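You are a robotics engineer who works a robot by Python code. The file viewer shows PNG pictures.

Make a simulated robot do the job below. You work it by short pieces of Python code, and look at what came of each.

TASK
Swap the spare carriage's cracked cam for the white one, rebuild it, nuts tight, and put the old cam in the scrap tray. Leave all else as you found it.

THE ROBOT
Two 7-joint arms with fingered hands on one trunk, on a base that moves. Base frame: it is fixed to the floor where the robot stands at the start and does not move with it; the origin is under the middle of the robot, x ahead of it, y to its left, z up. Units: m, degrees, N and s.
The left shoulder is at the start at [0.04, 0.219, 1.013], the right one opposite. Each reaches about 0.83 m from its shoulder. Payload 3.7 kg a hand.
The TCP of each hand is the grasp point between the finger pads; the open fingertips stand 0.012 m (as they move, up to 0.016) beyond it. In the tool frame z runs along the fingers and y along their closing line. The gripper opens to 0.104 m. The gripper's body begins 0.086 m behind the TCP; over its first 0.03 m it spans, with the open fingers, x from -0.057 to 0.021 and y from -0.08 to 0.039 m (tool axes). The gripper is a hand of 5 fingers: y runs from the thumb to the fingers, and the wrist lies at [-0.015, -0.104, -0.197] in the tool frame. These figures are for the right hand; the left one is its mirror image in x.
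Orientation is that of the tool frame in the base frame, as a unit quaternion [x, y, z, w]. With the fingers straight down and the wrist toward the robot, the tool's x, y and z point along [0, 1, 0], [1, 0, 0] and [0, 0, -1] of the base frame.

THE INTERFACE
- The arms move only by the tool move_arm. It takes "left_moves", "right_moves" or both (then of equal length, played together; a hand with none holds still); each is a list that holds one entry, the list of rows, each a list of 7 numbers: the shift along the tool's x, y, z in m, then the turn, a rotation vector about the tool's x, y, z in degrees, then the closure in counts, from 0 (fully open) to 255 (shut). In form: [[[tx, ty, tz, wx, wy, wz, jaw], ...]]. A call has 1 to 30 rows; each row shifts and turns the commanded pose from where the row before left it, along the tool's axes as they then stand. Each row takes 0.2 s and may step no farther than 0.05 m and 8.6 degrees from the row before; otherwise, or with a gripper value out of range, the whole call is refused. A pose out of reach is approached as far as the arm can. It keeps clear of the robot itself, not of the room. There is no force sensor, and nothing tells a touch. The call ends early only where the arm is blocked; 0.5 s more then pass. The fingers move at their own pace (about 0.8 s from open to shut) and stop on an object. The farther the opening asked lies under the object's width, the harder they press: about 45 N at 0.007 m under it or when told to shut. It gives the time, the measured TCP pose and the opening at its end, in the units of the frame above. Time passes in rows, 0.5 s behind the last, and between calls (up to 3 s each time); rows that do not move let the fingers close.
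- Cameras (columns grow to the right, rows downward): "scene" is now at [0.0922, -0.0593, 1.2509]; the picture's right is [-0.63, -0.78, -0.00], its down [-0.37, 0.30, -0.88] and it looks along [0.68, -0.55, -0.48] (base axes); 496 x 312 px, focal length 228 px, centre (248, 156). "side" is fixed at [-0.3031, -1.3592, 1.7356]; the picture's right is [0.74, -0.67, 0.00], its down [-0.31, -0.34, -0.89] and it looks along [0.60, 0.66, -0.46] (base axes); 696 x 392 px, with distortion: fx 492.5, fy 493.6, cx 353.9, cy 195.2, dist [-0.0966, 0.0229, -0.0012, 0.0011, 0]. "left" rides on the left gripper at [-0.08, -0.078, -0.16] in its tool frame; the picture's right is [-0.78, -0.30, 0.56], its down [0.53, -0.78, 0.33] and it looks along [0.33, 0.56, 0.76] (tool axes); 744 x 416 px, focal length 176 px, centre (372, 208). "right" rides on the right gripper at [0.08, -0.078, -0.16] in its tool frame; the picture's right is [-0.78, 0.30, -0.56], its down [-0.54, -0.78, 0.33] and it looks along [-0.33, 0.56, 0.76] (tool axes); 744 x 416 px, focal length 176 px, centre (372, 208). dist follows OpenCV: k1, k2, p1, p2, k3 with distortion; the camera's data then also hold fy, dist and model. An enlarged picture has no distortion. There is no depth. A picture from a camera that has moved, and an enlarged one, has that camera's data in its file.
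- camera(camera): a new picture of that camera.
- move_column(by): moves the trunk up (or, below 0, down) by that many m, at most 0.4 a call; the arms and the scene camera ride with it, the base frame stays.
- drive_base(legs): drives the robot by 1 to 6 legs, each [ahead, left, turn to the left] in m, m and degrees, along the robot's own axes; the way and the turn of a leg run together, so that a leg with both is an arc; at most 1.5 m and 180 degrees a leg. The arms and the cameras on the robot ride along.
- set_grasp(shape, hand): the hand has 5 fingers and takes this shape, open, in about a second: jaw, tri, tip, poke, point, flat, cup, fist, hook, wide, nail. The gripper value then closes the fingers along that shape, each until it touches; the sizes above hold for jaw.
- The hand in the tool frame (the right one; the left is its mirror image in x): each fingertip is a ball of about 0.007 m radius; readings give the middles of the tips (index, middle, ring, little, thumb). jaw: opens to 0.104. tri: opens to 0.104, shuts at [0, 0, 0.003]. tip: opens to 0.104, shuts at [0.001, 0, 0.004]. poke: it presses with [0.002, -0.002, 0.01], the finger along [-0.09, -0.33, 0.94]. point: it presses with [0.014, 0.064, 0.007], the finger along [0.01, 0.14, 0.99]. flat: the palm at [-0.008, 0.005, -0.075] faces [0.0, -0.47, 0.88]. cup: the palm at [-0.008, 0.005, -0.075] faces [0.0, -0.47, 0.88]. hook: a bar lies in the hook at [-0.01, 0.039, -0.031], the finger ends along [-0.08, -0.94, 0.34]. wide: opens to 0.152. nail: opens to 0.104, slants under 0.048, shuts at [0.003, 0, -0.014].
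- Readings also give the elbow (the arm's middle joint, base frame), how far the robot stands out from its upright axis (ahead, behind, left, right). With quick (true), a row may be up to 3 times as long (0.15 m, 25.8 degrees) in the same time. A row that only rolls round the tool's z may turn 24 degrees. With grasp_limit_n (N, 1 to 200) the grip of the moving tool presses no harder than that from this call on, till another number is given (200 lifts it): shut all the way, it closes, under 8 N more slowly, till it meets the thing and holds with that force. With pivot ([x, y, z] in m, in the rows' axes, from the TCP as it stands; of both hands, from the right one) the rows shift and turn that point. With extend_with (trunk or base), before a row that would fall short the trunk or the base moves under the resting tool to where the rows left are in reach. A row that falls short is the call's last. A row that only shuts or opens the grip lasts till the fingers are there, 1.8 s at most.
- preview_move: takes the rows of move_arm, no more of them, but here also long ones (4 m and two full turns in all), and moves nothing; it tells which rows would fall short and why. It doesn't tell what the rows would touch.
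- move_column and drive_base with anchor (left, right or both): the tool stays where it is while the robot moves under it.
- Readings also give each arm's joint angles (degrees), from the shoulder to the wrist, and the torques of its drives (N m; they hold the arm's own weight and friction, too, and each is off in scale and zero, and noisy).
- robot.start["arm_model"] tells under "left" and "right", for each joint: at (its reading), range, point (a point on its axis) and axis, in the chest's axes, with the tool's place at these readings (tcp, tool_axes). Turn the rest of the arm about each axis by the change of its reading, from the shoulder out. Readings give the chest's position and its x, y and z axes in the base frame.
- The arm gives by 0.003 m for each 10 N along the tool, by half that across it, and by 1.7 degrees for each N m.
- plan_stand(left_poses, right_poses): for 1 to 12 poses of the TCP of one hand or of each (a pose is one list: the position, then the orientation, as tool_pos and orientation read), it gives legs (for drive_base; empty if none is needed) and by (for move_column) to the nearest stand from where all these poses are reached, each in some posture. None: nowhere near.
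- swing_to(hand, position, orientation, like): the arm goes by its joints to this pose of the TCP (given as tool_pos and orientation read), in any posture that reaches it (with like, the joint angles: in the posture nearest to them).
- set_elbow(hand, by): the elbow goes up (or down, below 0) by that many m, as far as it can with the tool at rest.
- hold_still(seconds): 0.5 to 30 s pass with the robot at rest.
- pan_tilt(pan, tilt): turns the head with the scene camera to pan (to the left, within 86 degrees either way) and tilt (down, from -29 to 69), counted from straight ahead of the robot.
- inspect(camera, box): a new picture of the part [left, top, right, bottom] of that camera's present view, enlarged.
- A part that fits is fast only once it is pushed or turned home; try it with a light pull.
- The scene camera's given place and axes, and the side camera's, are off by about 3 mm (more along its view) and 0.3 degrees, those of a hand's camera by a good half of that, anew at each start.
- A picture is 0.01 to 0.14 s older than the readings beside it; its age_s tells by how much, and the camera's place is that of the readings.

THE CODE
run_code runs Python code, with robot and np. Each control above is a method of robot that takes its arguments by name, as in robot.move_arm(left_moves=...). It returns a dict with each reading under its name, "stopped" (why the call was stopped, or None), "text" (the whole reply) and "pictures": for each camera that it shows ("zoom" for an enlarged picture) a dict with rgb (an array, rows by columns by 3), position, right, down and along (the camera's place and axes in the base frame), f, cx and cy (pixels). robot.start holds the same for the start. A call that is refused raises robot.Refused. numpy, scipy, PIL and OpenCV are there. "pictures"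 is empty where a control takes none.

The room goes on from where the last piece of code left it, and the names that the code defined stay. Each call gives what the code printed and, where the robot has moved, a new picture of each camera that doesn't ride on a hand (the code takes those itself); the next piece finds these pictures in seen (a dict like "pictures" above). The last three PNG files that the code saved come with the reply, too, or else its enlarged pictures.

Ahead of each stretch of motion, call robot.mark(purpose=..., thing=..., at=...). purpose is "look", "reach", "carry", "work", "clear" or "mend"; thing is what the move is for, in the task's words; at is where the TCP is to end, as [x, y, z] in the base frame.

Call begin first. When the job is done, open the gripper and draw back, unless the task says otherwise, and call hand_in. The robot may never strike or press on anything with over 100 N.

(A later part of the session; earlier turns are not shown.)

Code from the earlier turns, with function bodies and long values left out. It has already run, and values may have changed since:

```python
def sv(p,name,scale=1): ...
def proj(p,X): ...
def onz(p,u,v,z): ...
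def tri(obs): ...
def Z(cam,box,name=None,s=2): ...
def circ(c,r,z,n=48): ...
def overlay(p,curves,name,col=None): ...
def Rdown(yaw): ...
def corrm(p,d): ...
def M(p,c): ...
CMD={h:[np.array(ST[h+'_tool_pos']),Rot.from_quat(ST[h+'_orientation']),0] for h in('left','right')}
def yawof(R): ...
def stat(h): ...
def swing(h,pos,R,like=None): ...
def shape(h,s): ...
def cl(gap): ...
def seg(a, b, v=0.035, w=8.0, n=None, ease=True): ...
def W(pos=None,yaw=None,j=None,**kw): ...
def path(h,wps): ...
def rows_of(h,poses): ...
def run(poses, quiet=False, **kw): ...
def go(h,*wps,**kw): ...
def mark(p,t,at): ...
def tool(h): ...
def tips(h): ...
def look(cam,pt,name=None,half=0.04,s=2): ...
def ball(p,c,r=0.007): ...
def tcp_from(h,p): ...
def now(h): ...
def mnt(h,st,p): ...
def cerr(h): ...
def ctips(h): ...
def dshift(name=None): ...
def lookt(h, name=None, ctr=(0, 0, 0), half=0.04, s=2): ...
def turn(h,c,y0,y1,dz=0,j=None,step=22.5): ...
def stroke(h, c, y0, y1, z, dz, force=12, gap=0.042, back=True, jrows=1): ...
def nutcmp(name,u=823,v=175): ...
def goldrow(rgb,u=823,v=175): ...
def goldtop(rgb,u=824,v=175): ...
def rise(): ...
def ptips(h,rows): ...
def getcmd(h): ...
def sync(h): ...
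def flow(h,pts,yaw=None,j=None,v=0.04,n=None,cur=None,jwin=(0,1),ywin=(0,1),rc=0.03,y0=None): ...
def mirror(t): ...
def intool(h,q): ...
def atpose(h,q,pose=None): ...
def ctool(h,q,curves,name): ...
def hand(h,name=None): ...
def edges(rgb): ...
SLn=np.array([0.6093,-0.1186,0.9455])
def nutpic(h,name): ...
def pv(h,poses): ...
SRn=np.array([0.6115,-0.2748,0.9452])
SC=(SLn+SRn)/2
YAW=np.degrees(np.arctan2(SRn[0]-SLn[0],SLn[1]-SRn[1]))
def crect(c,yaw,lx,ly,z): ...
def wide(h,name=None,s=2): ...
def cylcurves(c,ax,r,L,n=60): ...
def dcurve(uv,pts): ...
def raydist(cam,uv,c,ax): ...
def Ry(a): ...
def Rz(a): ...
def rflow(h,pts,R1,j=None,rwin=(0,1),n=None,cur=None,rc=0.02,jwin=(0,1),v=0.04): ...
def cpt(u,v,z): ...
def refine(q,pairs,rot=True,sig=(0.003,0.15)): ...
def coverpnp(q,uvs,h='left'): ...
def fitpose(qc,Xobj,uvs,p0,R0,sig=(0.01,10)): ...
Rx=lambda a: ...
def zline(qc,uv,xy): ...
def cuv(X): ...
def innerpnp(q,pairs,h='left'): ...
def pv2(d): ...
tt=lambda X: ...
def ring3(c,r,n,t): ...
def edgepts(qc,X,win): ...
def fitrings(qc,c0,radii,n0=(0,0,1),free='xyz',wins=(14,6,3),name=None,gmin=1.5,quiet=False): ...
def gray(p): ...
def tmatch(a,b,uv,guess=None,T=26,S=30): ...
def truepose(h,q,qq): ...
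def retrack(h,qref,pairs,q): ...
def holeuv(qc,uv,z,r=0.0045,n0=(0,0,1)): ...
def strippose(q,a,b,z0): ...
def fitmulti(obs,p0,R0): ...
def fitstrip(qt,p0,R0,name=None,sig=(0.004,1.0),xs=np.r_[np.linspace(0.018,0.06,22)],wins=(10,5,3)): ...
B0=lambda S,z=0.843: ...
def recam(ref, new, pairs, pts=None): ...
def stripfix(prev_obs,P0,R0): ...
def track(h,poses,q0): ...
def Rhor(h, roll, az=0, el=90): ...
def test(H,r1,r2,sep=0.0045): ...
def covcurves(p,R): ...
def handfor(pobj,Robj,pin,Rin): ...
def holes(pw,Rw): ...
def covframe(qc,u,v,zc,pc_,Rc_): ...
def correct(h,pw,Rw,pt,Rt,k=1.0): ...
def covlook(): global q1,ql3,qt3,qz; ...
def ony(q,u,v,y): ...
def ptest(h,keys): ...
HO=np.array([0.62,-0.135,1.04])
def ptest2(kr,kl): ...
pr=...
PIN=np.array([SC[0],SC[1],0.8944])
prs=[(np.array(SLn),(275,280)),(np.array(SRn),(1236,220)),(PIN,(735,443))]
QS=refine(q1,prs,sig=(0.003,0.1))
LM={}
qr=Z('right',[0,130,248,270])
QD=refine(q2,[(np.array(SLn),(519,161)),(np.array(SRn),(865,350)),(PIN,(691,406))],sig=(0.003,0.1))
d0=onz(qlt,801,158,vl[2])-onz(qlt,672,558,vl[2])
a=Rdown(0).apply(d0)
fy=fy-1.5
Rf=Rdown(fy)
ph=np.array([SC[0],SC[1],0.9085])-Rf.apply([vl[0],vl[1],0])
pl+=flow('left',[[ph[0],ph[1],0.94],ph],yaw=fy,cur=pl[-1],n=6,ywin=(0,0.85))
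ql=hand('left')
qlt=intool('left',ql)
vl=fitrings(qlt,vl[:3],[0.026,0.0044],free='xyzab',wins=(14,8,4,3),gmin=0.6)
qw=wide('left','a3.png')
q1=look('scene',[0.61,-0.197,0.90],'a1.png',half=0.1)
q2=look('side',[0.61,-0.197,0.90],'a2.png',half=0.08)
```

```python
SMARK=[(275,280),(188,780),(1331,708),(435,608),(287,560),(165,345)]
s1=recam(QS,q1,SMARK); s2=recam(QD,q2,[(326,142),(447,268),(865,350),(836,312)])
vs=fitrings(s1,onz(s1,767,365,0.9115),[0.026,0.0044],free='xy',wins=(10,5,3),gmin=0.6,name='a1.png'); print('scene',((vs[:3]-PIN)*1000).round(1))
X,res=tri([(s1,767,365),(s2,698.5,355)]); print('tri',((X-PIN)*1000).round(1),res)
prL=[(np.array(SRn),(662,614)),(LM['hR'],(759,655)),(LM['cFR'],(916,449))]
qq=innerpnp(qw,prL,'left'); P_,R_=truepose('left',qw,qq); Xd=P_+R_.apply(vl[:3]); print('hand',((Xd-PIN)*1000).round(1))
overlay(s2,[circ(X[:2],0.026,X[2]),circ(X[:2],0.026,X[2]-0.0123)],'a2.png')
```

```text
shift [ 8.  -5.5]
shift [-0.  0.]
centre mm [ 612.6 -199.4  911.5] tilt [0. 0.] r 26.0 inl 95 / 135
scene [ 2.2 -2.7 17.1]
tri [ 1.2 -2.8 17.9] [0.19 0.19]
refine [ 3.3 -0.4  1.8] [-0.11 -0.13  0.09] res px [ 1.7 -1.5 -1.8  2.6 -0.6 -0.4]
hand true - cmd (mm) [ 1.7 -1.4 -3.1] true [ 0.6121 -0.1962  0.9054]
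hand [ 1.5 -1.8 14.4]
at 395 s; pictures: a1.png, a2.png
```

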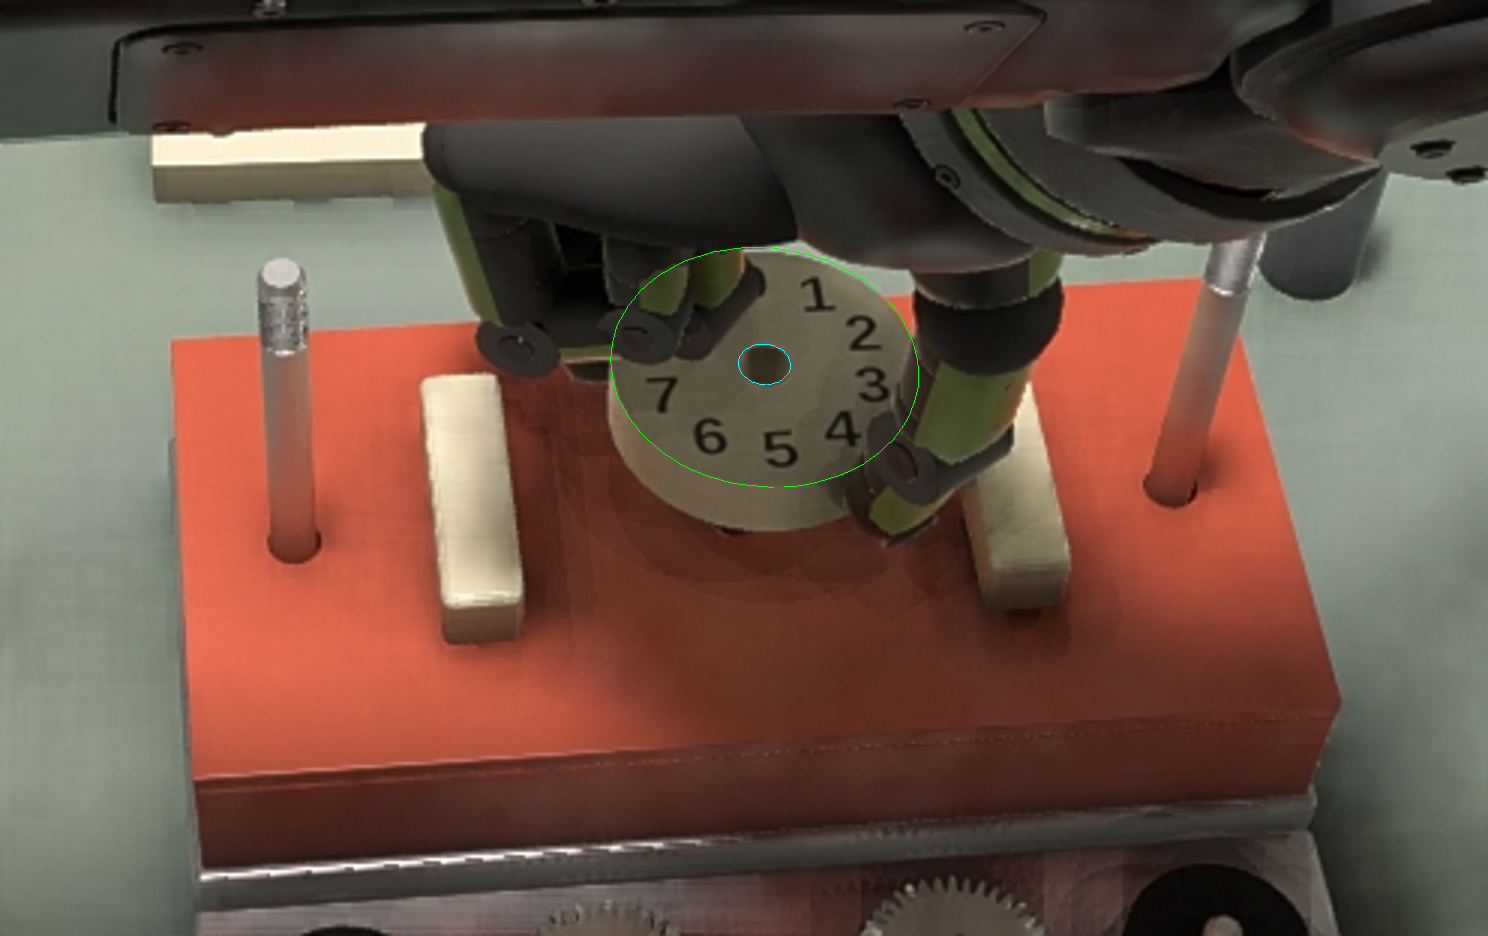

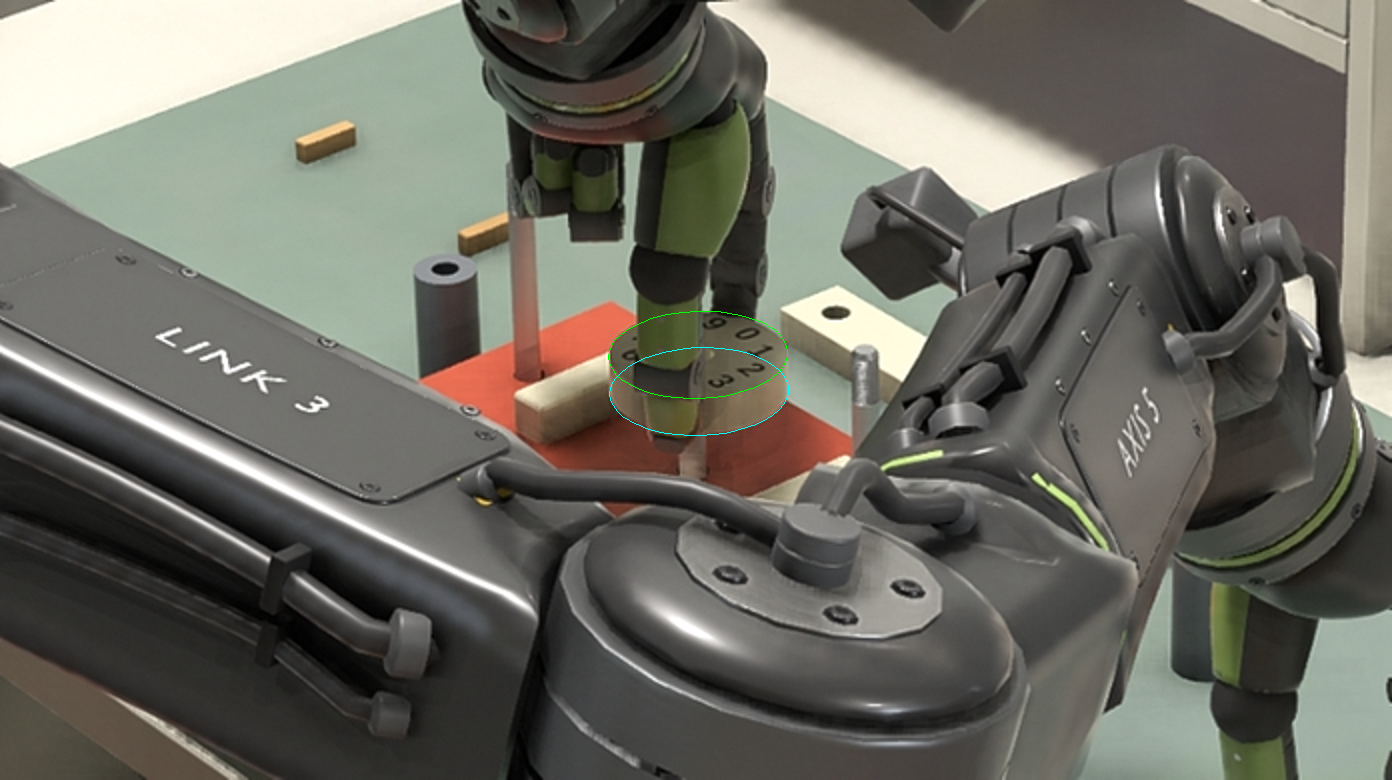

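```python
REF1,REF2=s1,s2
def track2(ref1,ref2,uv1,t1,uv2,t2,X0,guess,box=[0.61,-0.197,0.90],names=('a1.png','a2.png'),m1=None,m2=None):
    global s1,s2
    a=look('scene',box,None,half=0.1); b=look('side',box,None,half=0.08)
    s1=recam(QS,a,m1 or SMARK); s2=recam(QD,b,m2 or [(326,142),(447,268),(865,350),(836,312)])
    out=[]
    for ref,s,uv,t in ((ref1,s1,uv1,t1),(ref2,s2,uv2,t2)):
        g=np.array(t)+proj(s,np.array(guess))[0]-proj(ref,X0)[0]
        w,mx=tmatch(gray(ref),gray(s),t,g); print('match',round(mx,2)); out.append((s,w[0]+uv[0]-t[0],w[1]+uv[1]-t[1]))
    X,res=tri(out); sv(s1,names[0]); sv(s2,names[1]); return X
XD0=X.copy()
go('left',W(d=[-0.001,0.0018,-0.003],n=1),grasp_limit_n=14)
X=track2(REF1,REF2,(767,365),(780,440),(698.5,355),(748,355),XD0,PIN+[0,0,0.015]); print(((X-PIN)*1000).round(1))
```

```text
left t 395.4 pos [ 0.609  -0.1951  0.907 ] yaw 42.7 err mm [-0.4 -2.1  1.5] rot [0.14 0.31 0.07] gap 0.0401 q [82, -9, -94, 79, 54, -110, 127]
   tips [[-9.0, 26.2, 3.7], [9.4, 25.2, 3.6], [24.9, -4.7, -64.5], [36.9, -5.1, -71.1], [-1.7, -31.5, 2.9]] tq [14.32, -1.61, 5.42, 0.16, -0.77, -0.28, 0.0]
shift [ 8.9 -5.5]
shift [-0.  0.]
match 0.99
match 0.99
[ 0.4 -0.8 15. ]
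at 395 s; pictures: scene, side, a1.png, a2.png
```

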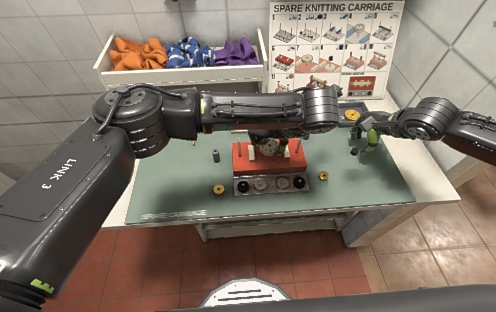

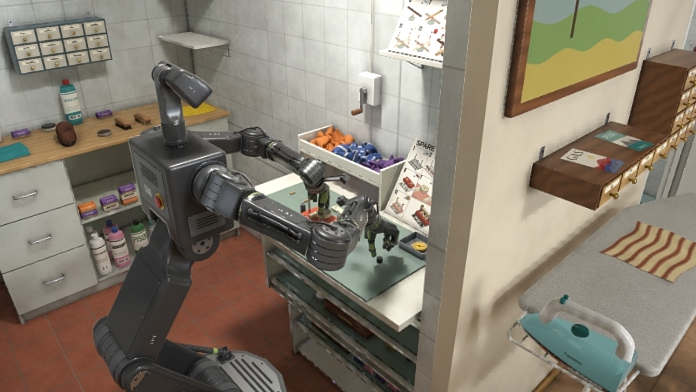

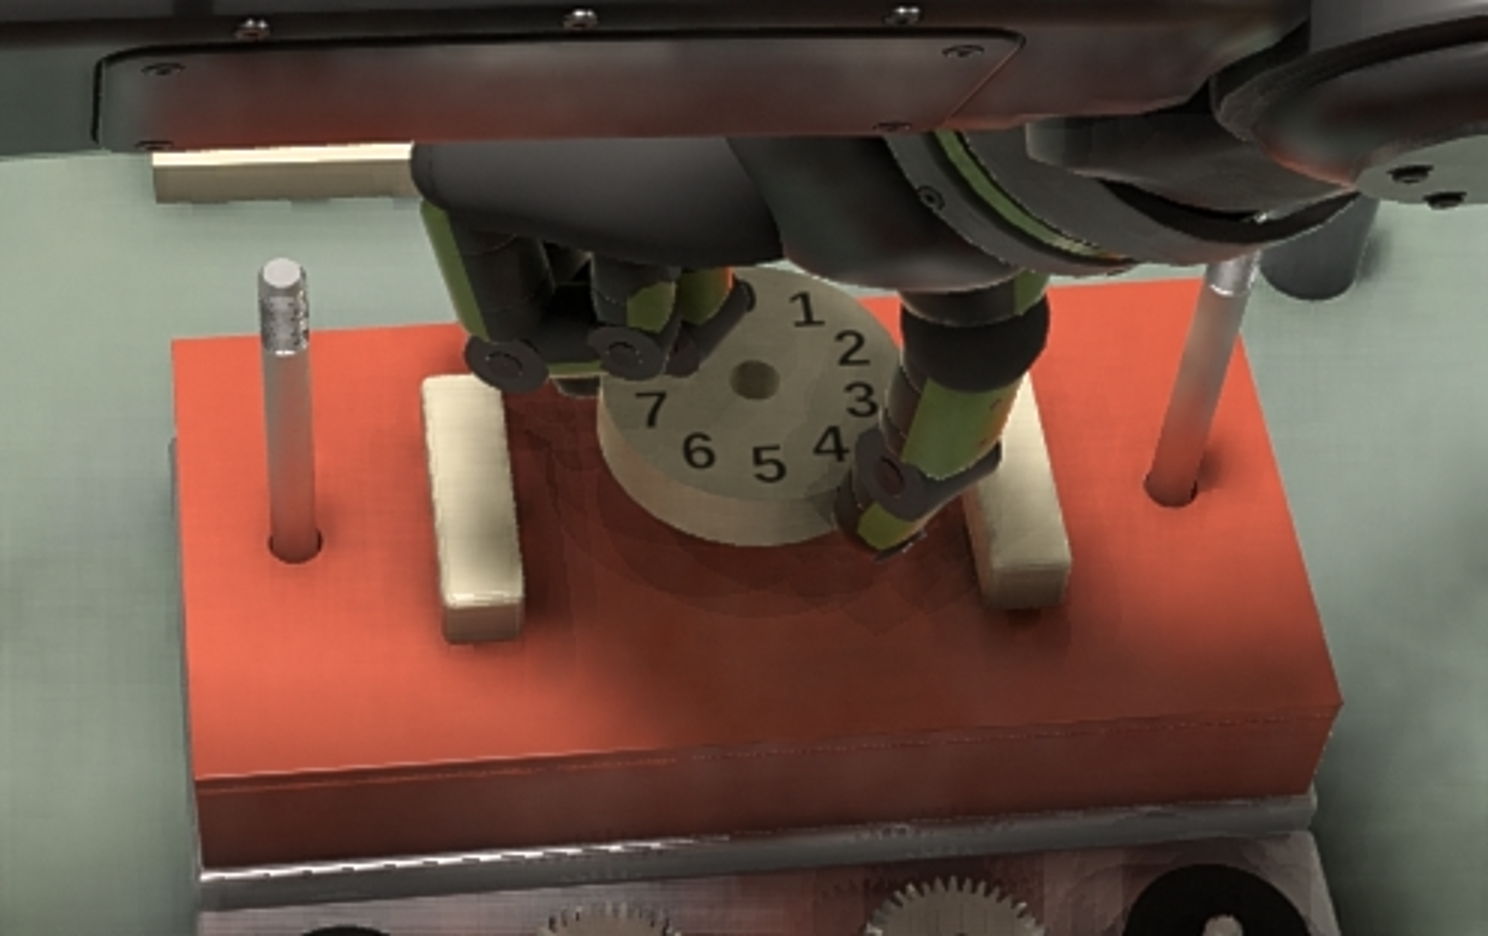

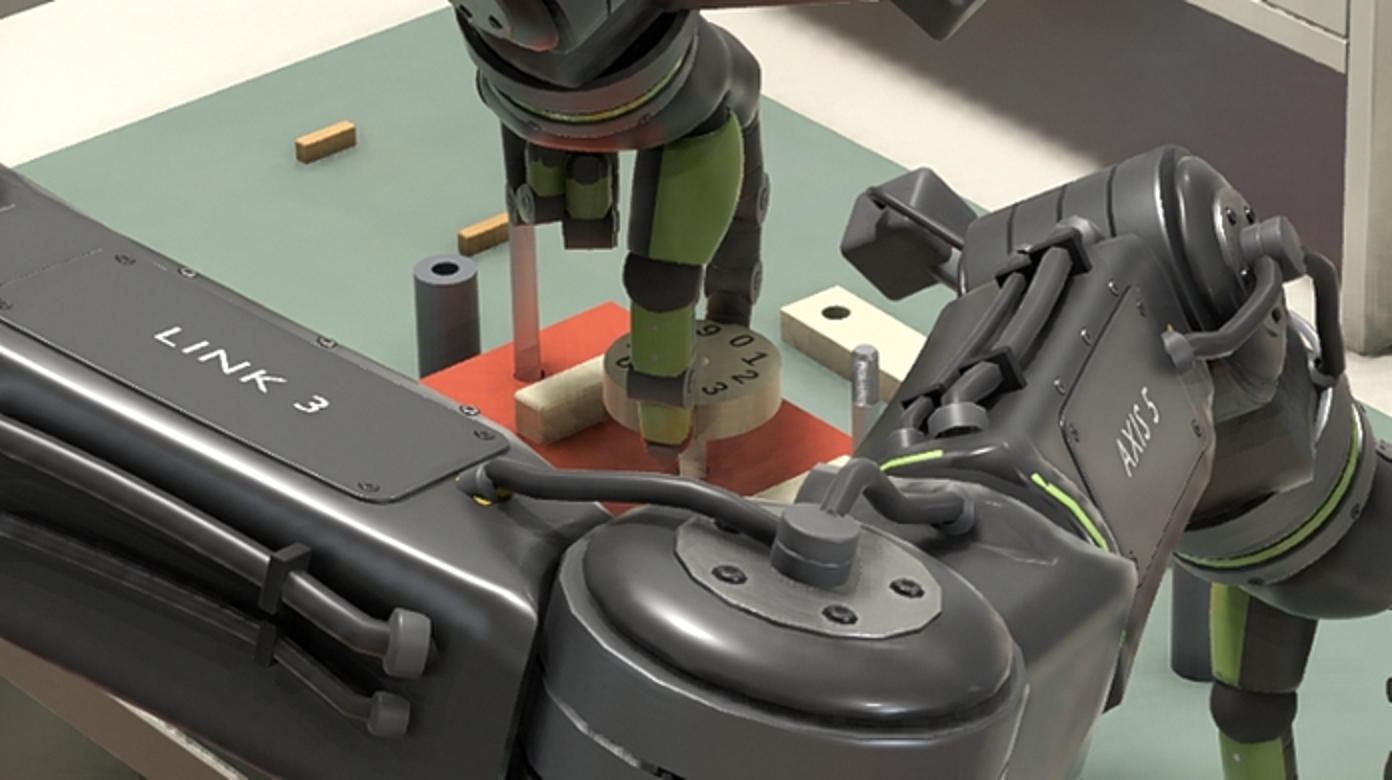

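```python
go('left',W(d=[-0.0004,0.0006,-0.002],n=1),W(d=[0,0,-0.007],n=3),grasp_limit_n=14)
X=track2(REF1,REF2,(767,365),(780,440),(698.5,355),(748,355),XD0,PIN+[0,0,0.006]); print(((X-PIN)*1000).round(1))
ql=hand('left'); qlt=intool('left',ql)
vl=fitrings(qlt,vl[:3],[0.026,0.0044],free='xyzab',wins=(14,8,4,3),gmin=0.6,name='a3.png')
```

```text
left t 397.1 pos [ 0.6098 -0.1928  0.8962] yaw 42.7 err mm [ 0.8 -0.4 -0.3] rot [0.29 0.37 0.07] gap 0.0404 q [81, -9, -94, 78, 53, -109, 127]
   tips [[-7.9, 25.4, 4.0], [9.4, 25.2, 3.6], [25.0, -4.2, -66.4], [36.9, -5.1, -71.1], [0.6, -31.7, 3.1]] tq [15.67, -2.19, 6.23, -0.31, -0.94, -0.21, 0.11]
shift [ 8.7 -5.6]
shift [-0.  0.]
match 0.97
match 0.96
[ 0.  -0.4  5.8]
centre mm [-1.8 -1.6 -3. ] tilt [ 0.7 -0.8] r 26.0 inl 148 / 154
at 397 s; pictures: scene, side, a1.png, a2.png, a3.png
```

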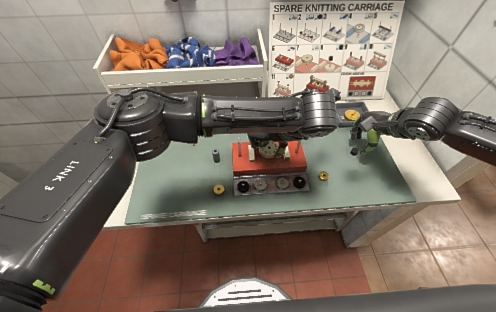

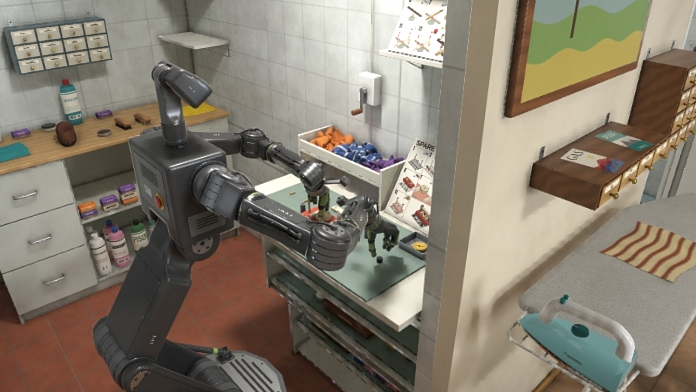

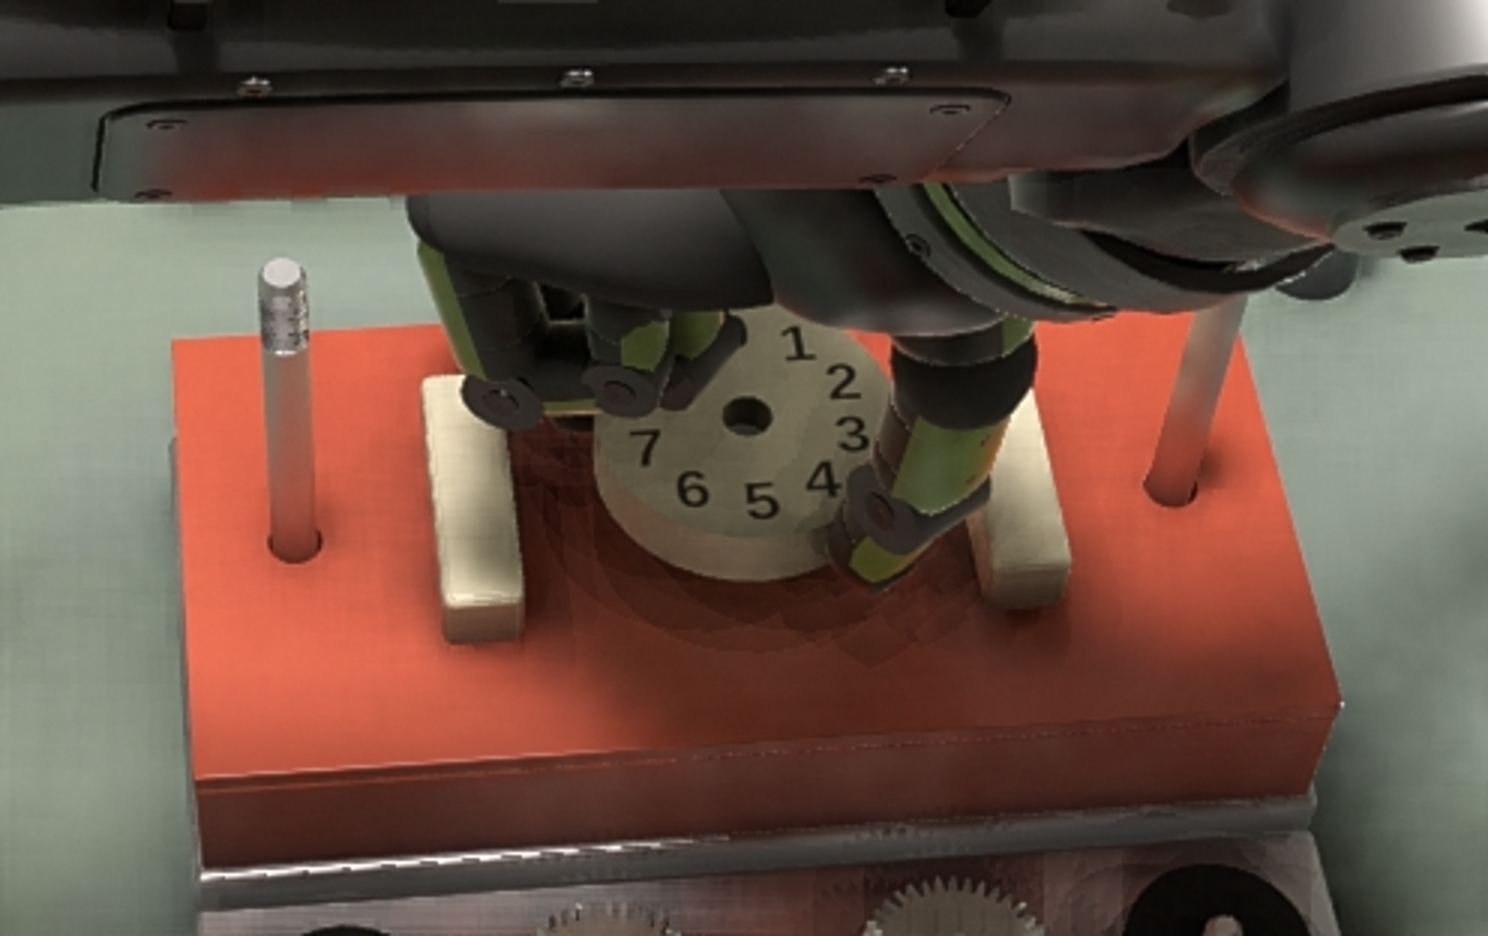

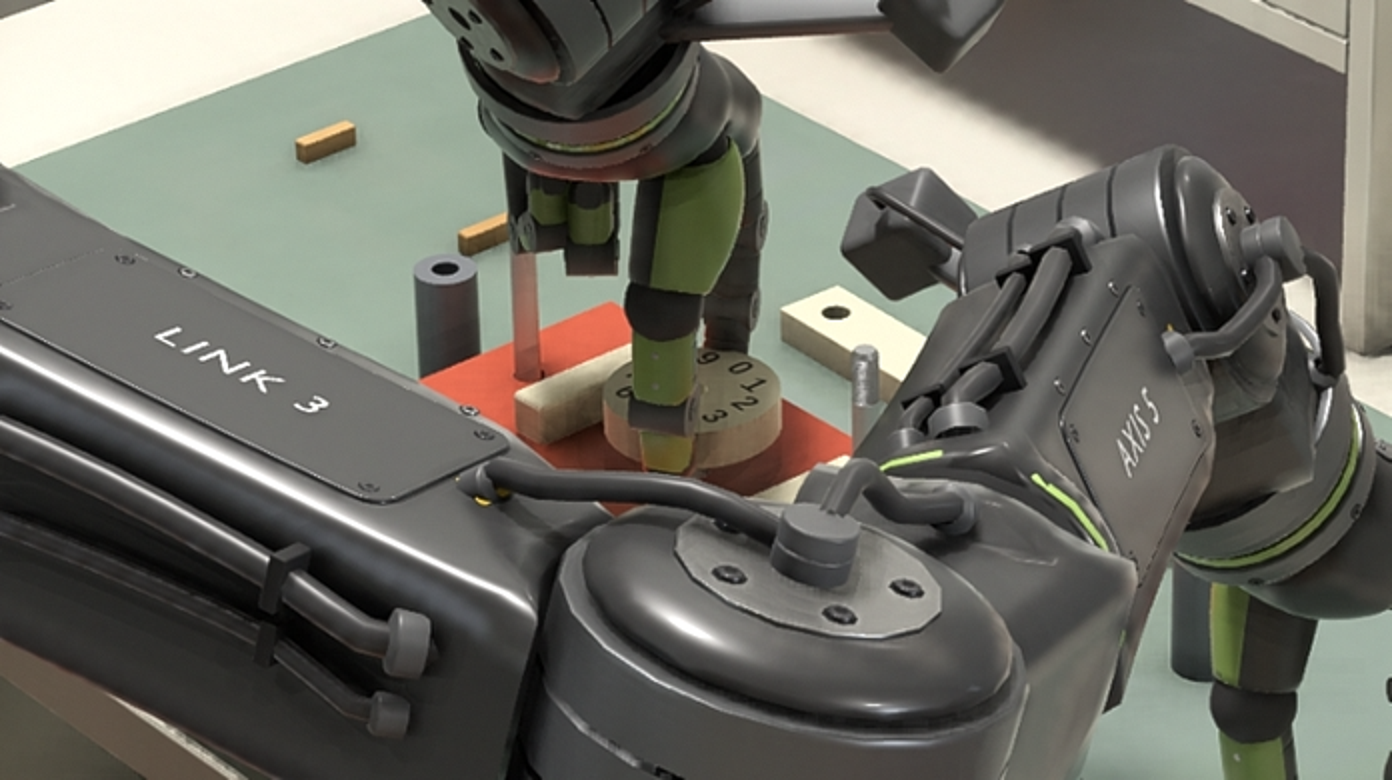

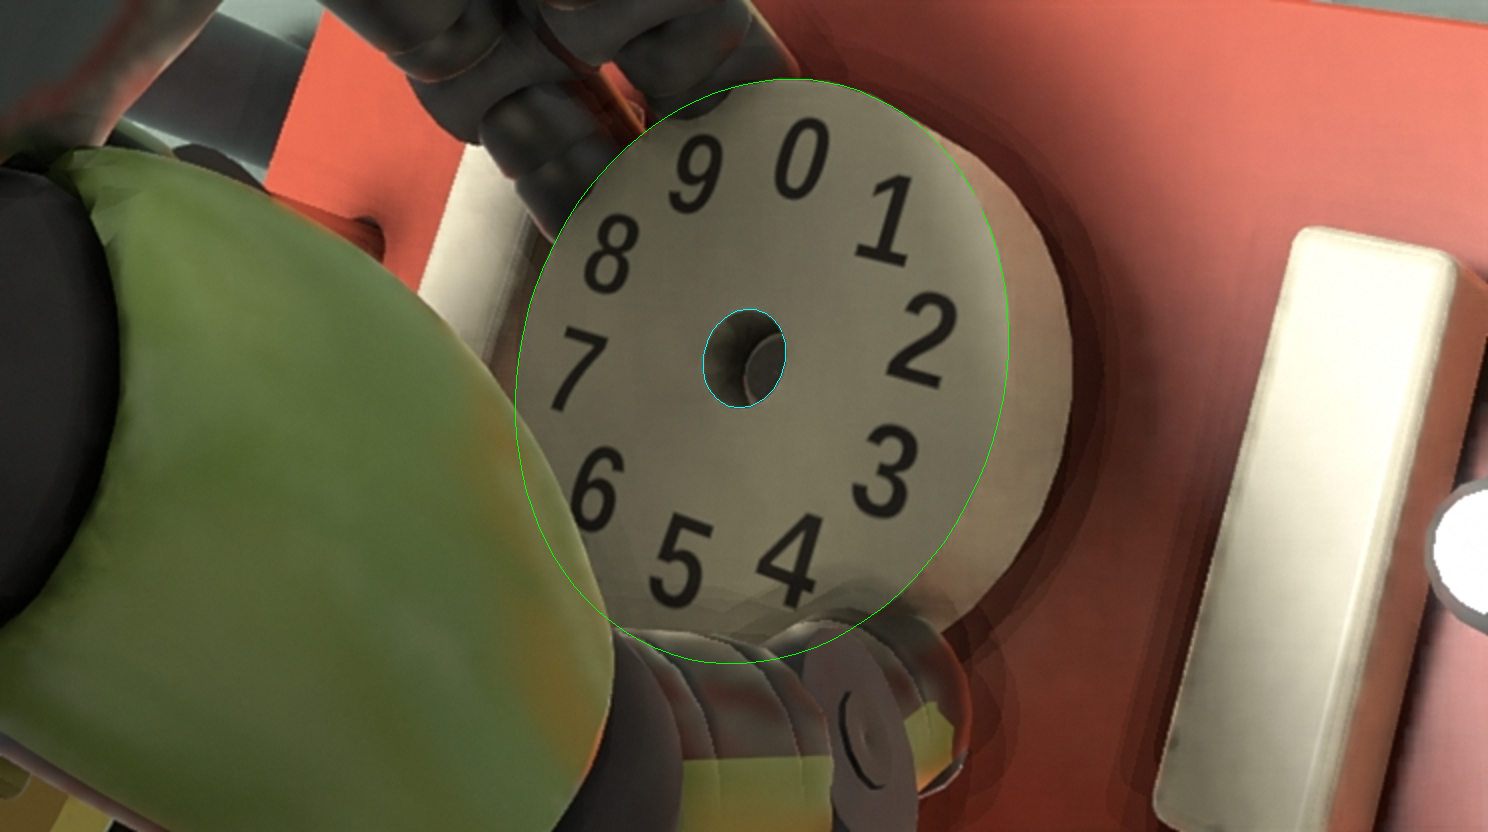

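```python
go('left',W(d=[0,0,-0.0138],n=3),grasp_limit_n=14,quiet=True)
mark('clear','dial',[0.629,0.04,0.99])
Rl=CMD['left'][1]
go('left',W(d=Rl.apply([-0.0005,-0.0014,0]),j=cl(0.056),n=2),W(d=[0,0,0.008],n=1),W(d=[0,0,0.025],n=1))
q1=look('scene',[0.61,-0.197,0.90],'a1.png',half=0.1); ql=hand('left','a3.png')
```

```text
left t 399.8 pos [ 0.6069 -0.1931  0.9171] yaw 42.6 err mm [-1.4  0.6  1.4] rot [ 0.24  0.27 -0.08] gap 0.0575 q [82, -9, -93, 80, 54, -111, 127]
   tips [[-9.3, 35.4, 4.0], [8.4, 37.1, 3.8], [26.0, -6.6, -56.3], [35.9, -8.4, -61.8], [0.1, -36.4, 2.9]] tq [14.3, -2.51, 6.3, -0.21, -0.6, -0.3, 0.07]
at 400 s; pictures: scene, side, a1.png, a3.png
```

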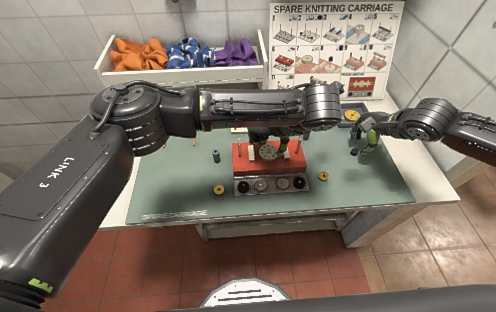

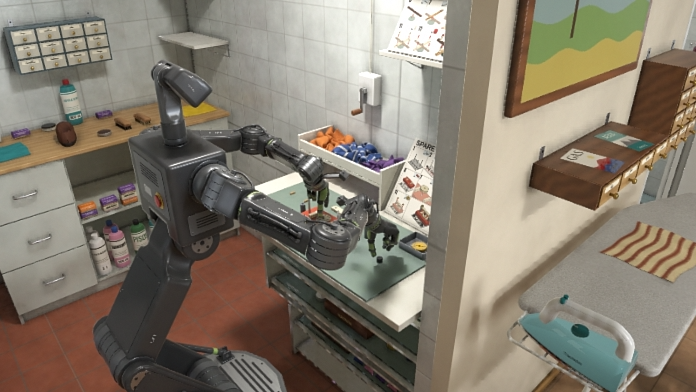

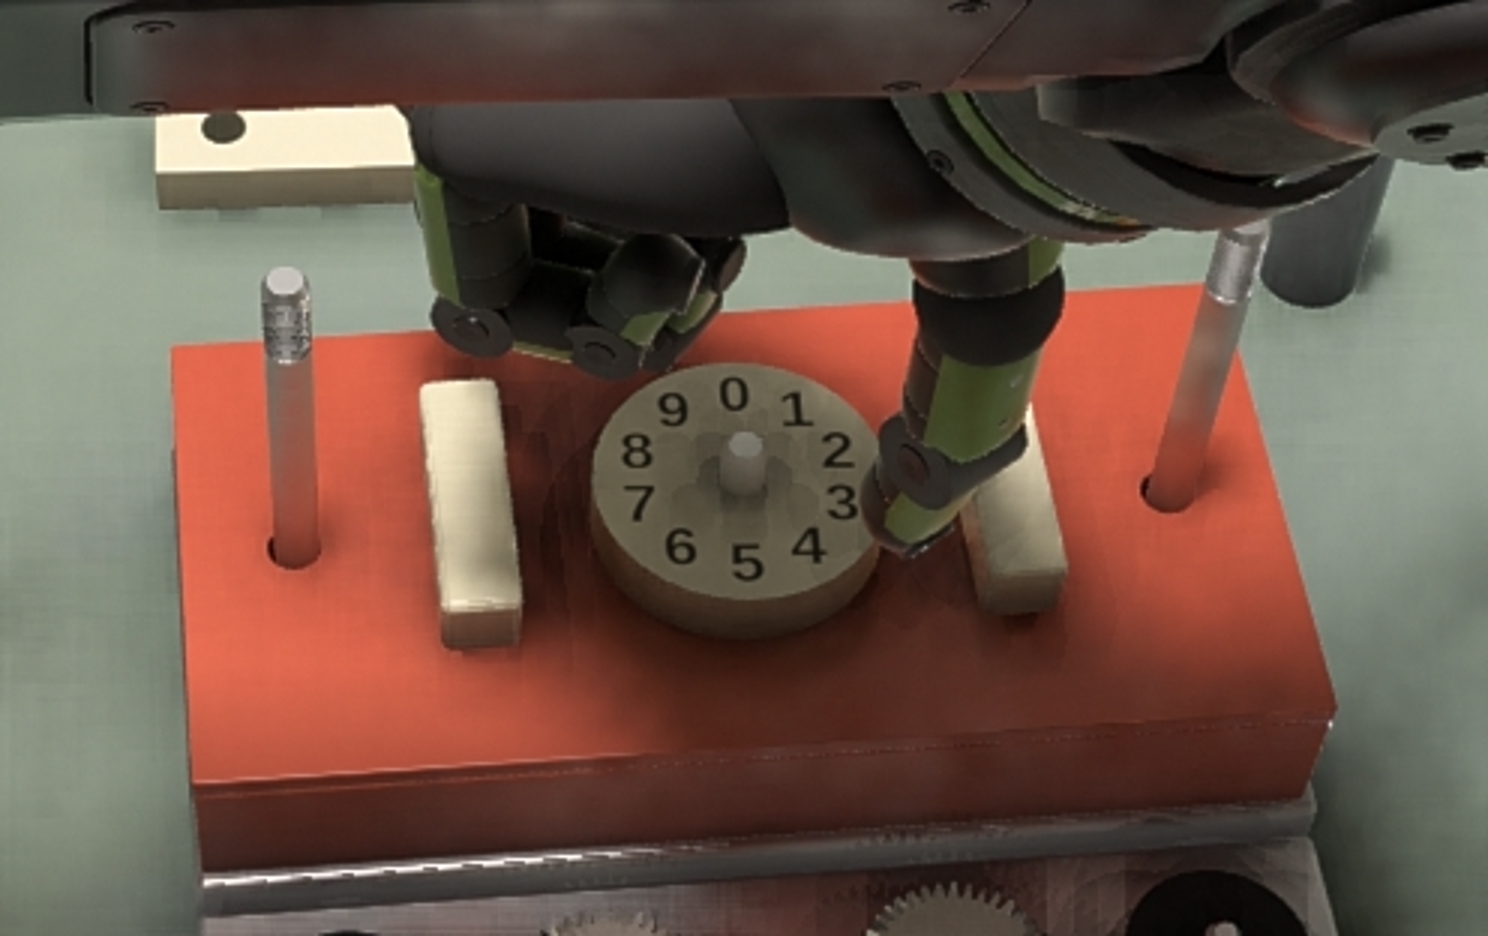

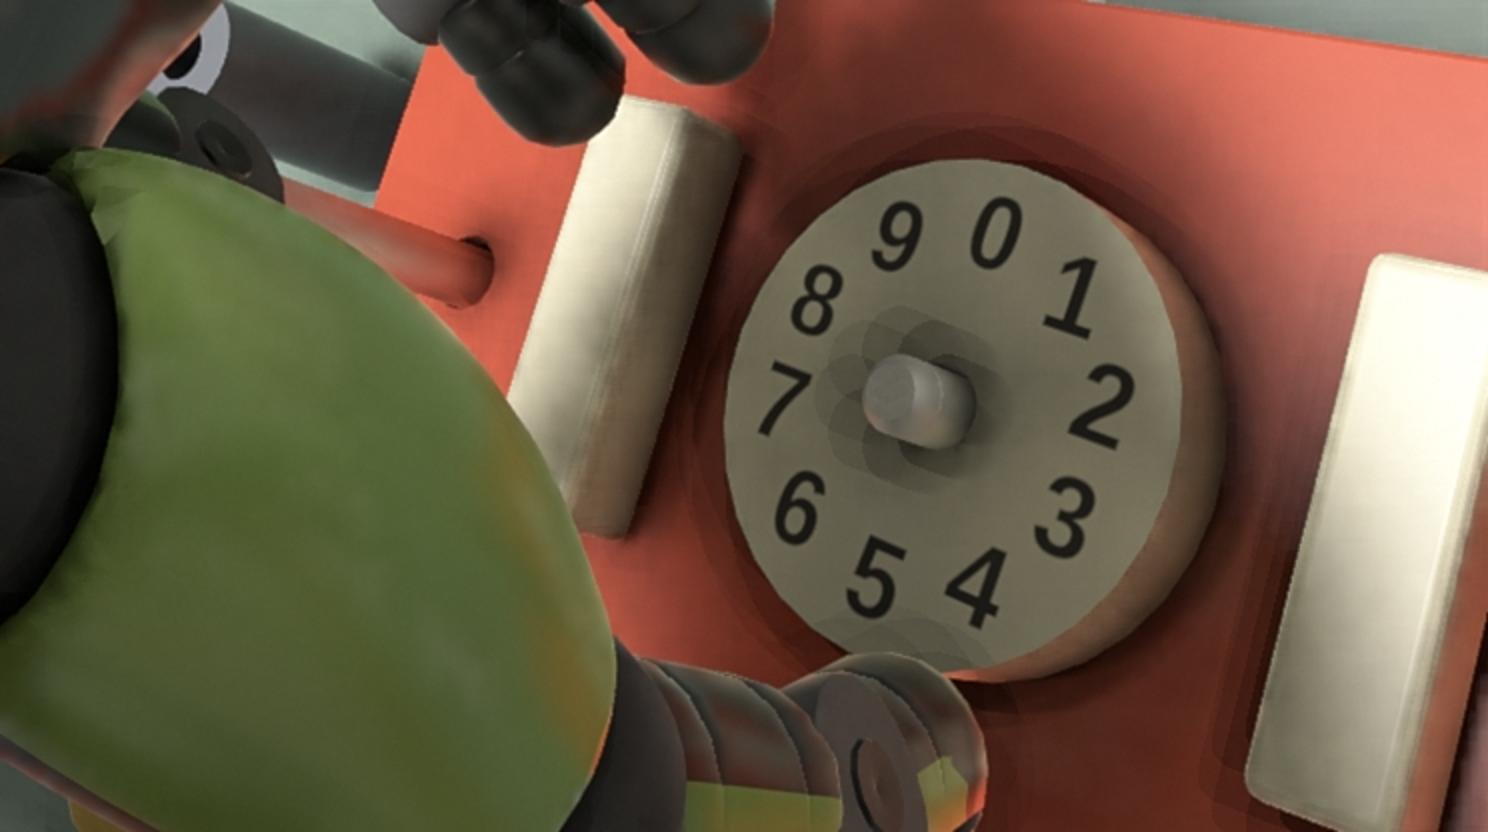

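```python
c=CMD['left'][0].copy()
mark('clear','dial',[0.629,0.04,0.95])
pl=flow('left',[[c[0],c[1],0.99],[0.62,-0.06,0.99],[0.629,0.04,0.95]],yaw=0,j=cl(0.042),rc=0.025,ywin=(0.1,0.8))
if pv('left',pl): run({'left':pl})
q1=look('scene',[0.61,-0.197,0.90],'a1.png',half=0.1); q2=look('side',[0.61,-0.197,0.90],'a2.png',half=0.08)
qr=hand('right'); qt=intool('right',qr)
vc=fitrings(qt,np.array([0,0,0.875-0.8476]),[0.0095],free='xy',wins=(30,12,5),gmin=0.5,name='a3.png')
```

```text
left t 402.4 pos [0.6277 0.0395 0.9497] yaw 0.2 err mm [-1.3 -0.5 -0.3] rot [0.08 0.08 0.16] gap 0.0429 q [93, 46, -99, 120, 51, -75, 81]
   tips [[-8.9, 28.4, 3.8], [8.0, 28.1, 3.9], [25.2, -6.5, -54.8], [36.6, -7.7, -61.1], [-0.1, -28.6, 3.6]] tq [13.47, -0.86, 6.46, -0.52, -0.69, 0.26, 0.04]
centre mm [ 0.8 -1.  27.4] tilt [0. 0.] r 9.5 inl 37 / 75
at 402 s; pictures: scene, side, a1.png, a2.png, a3.png
```

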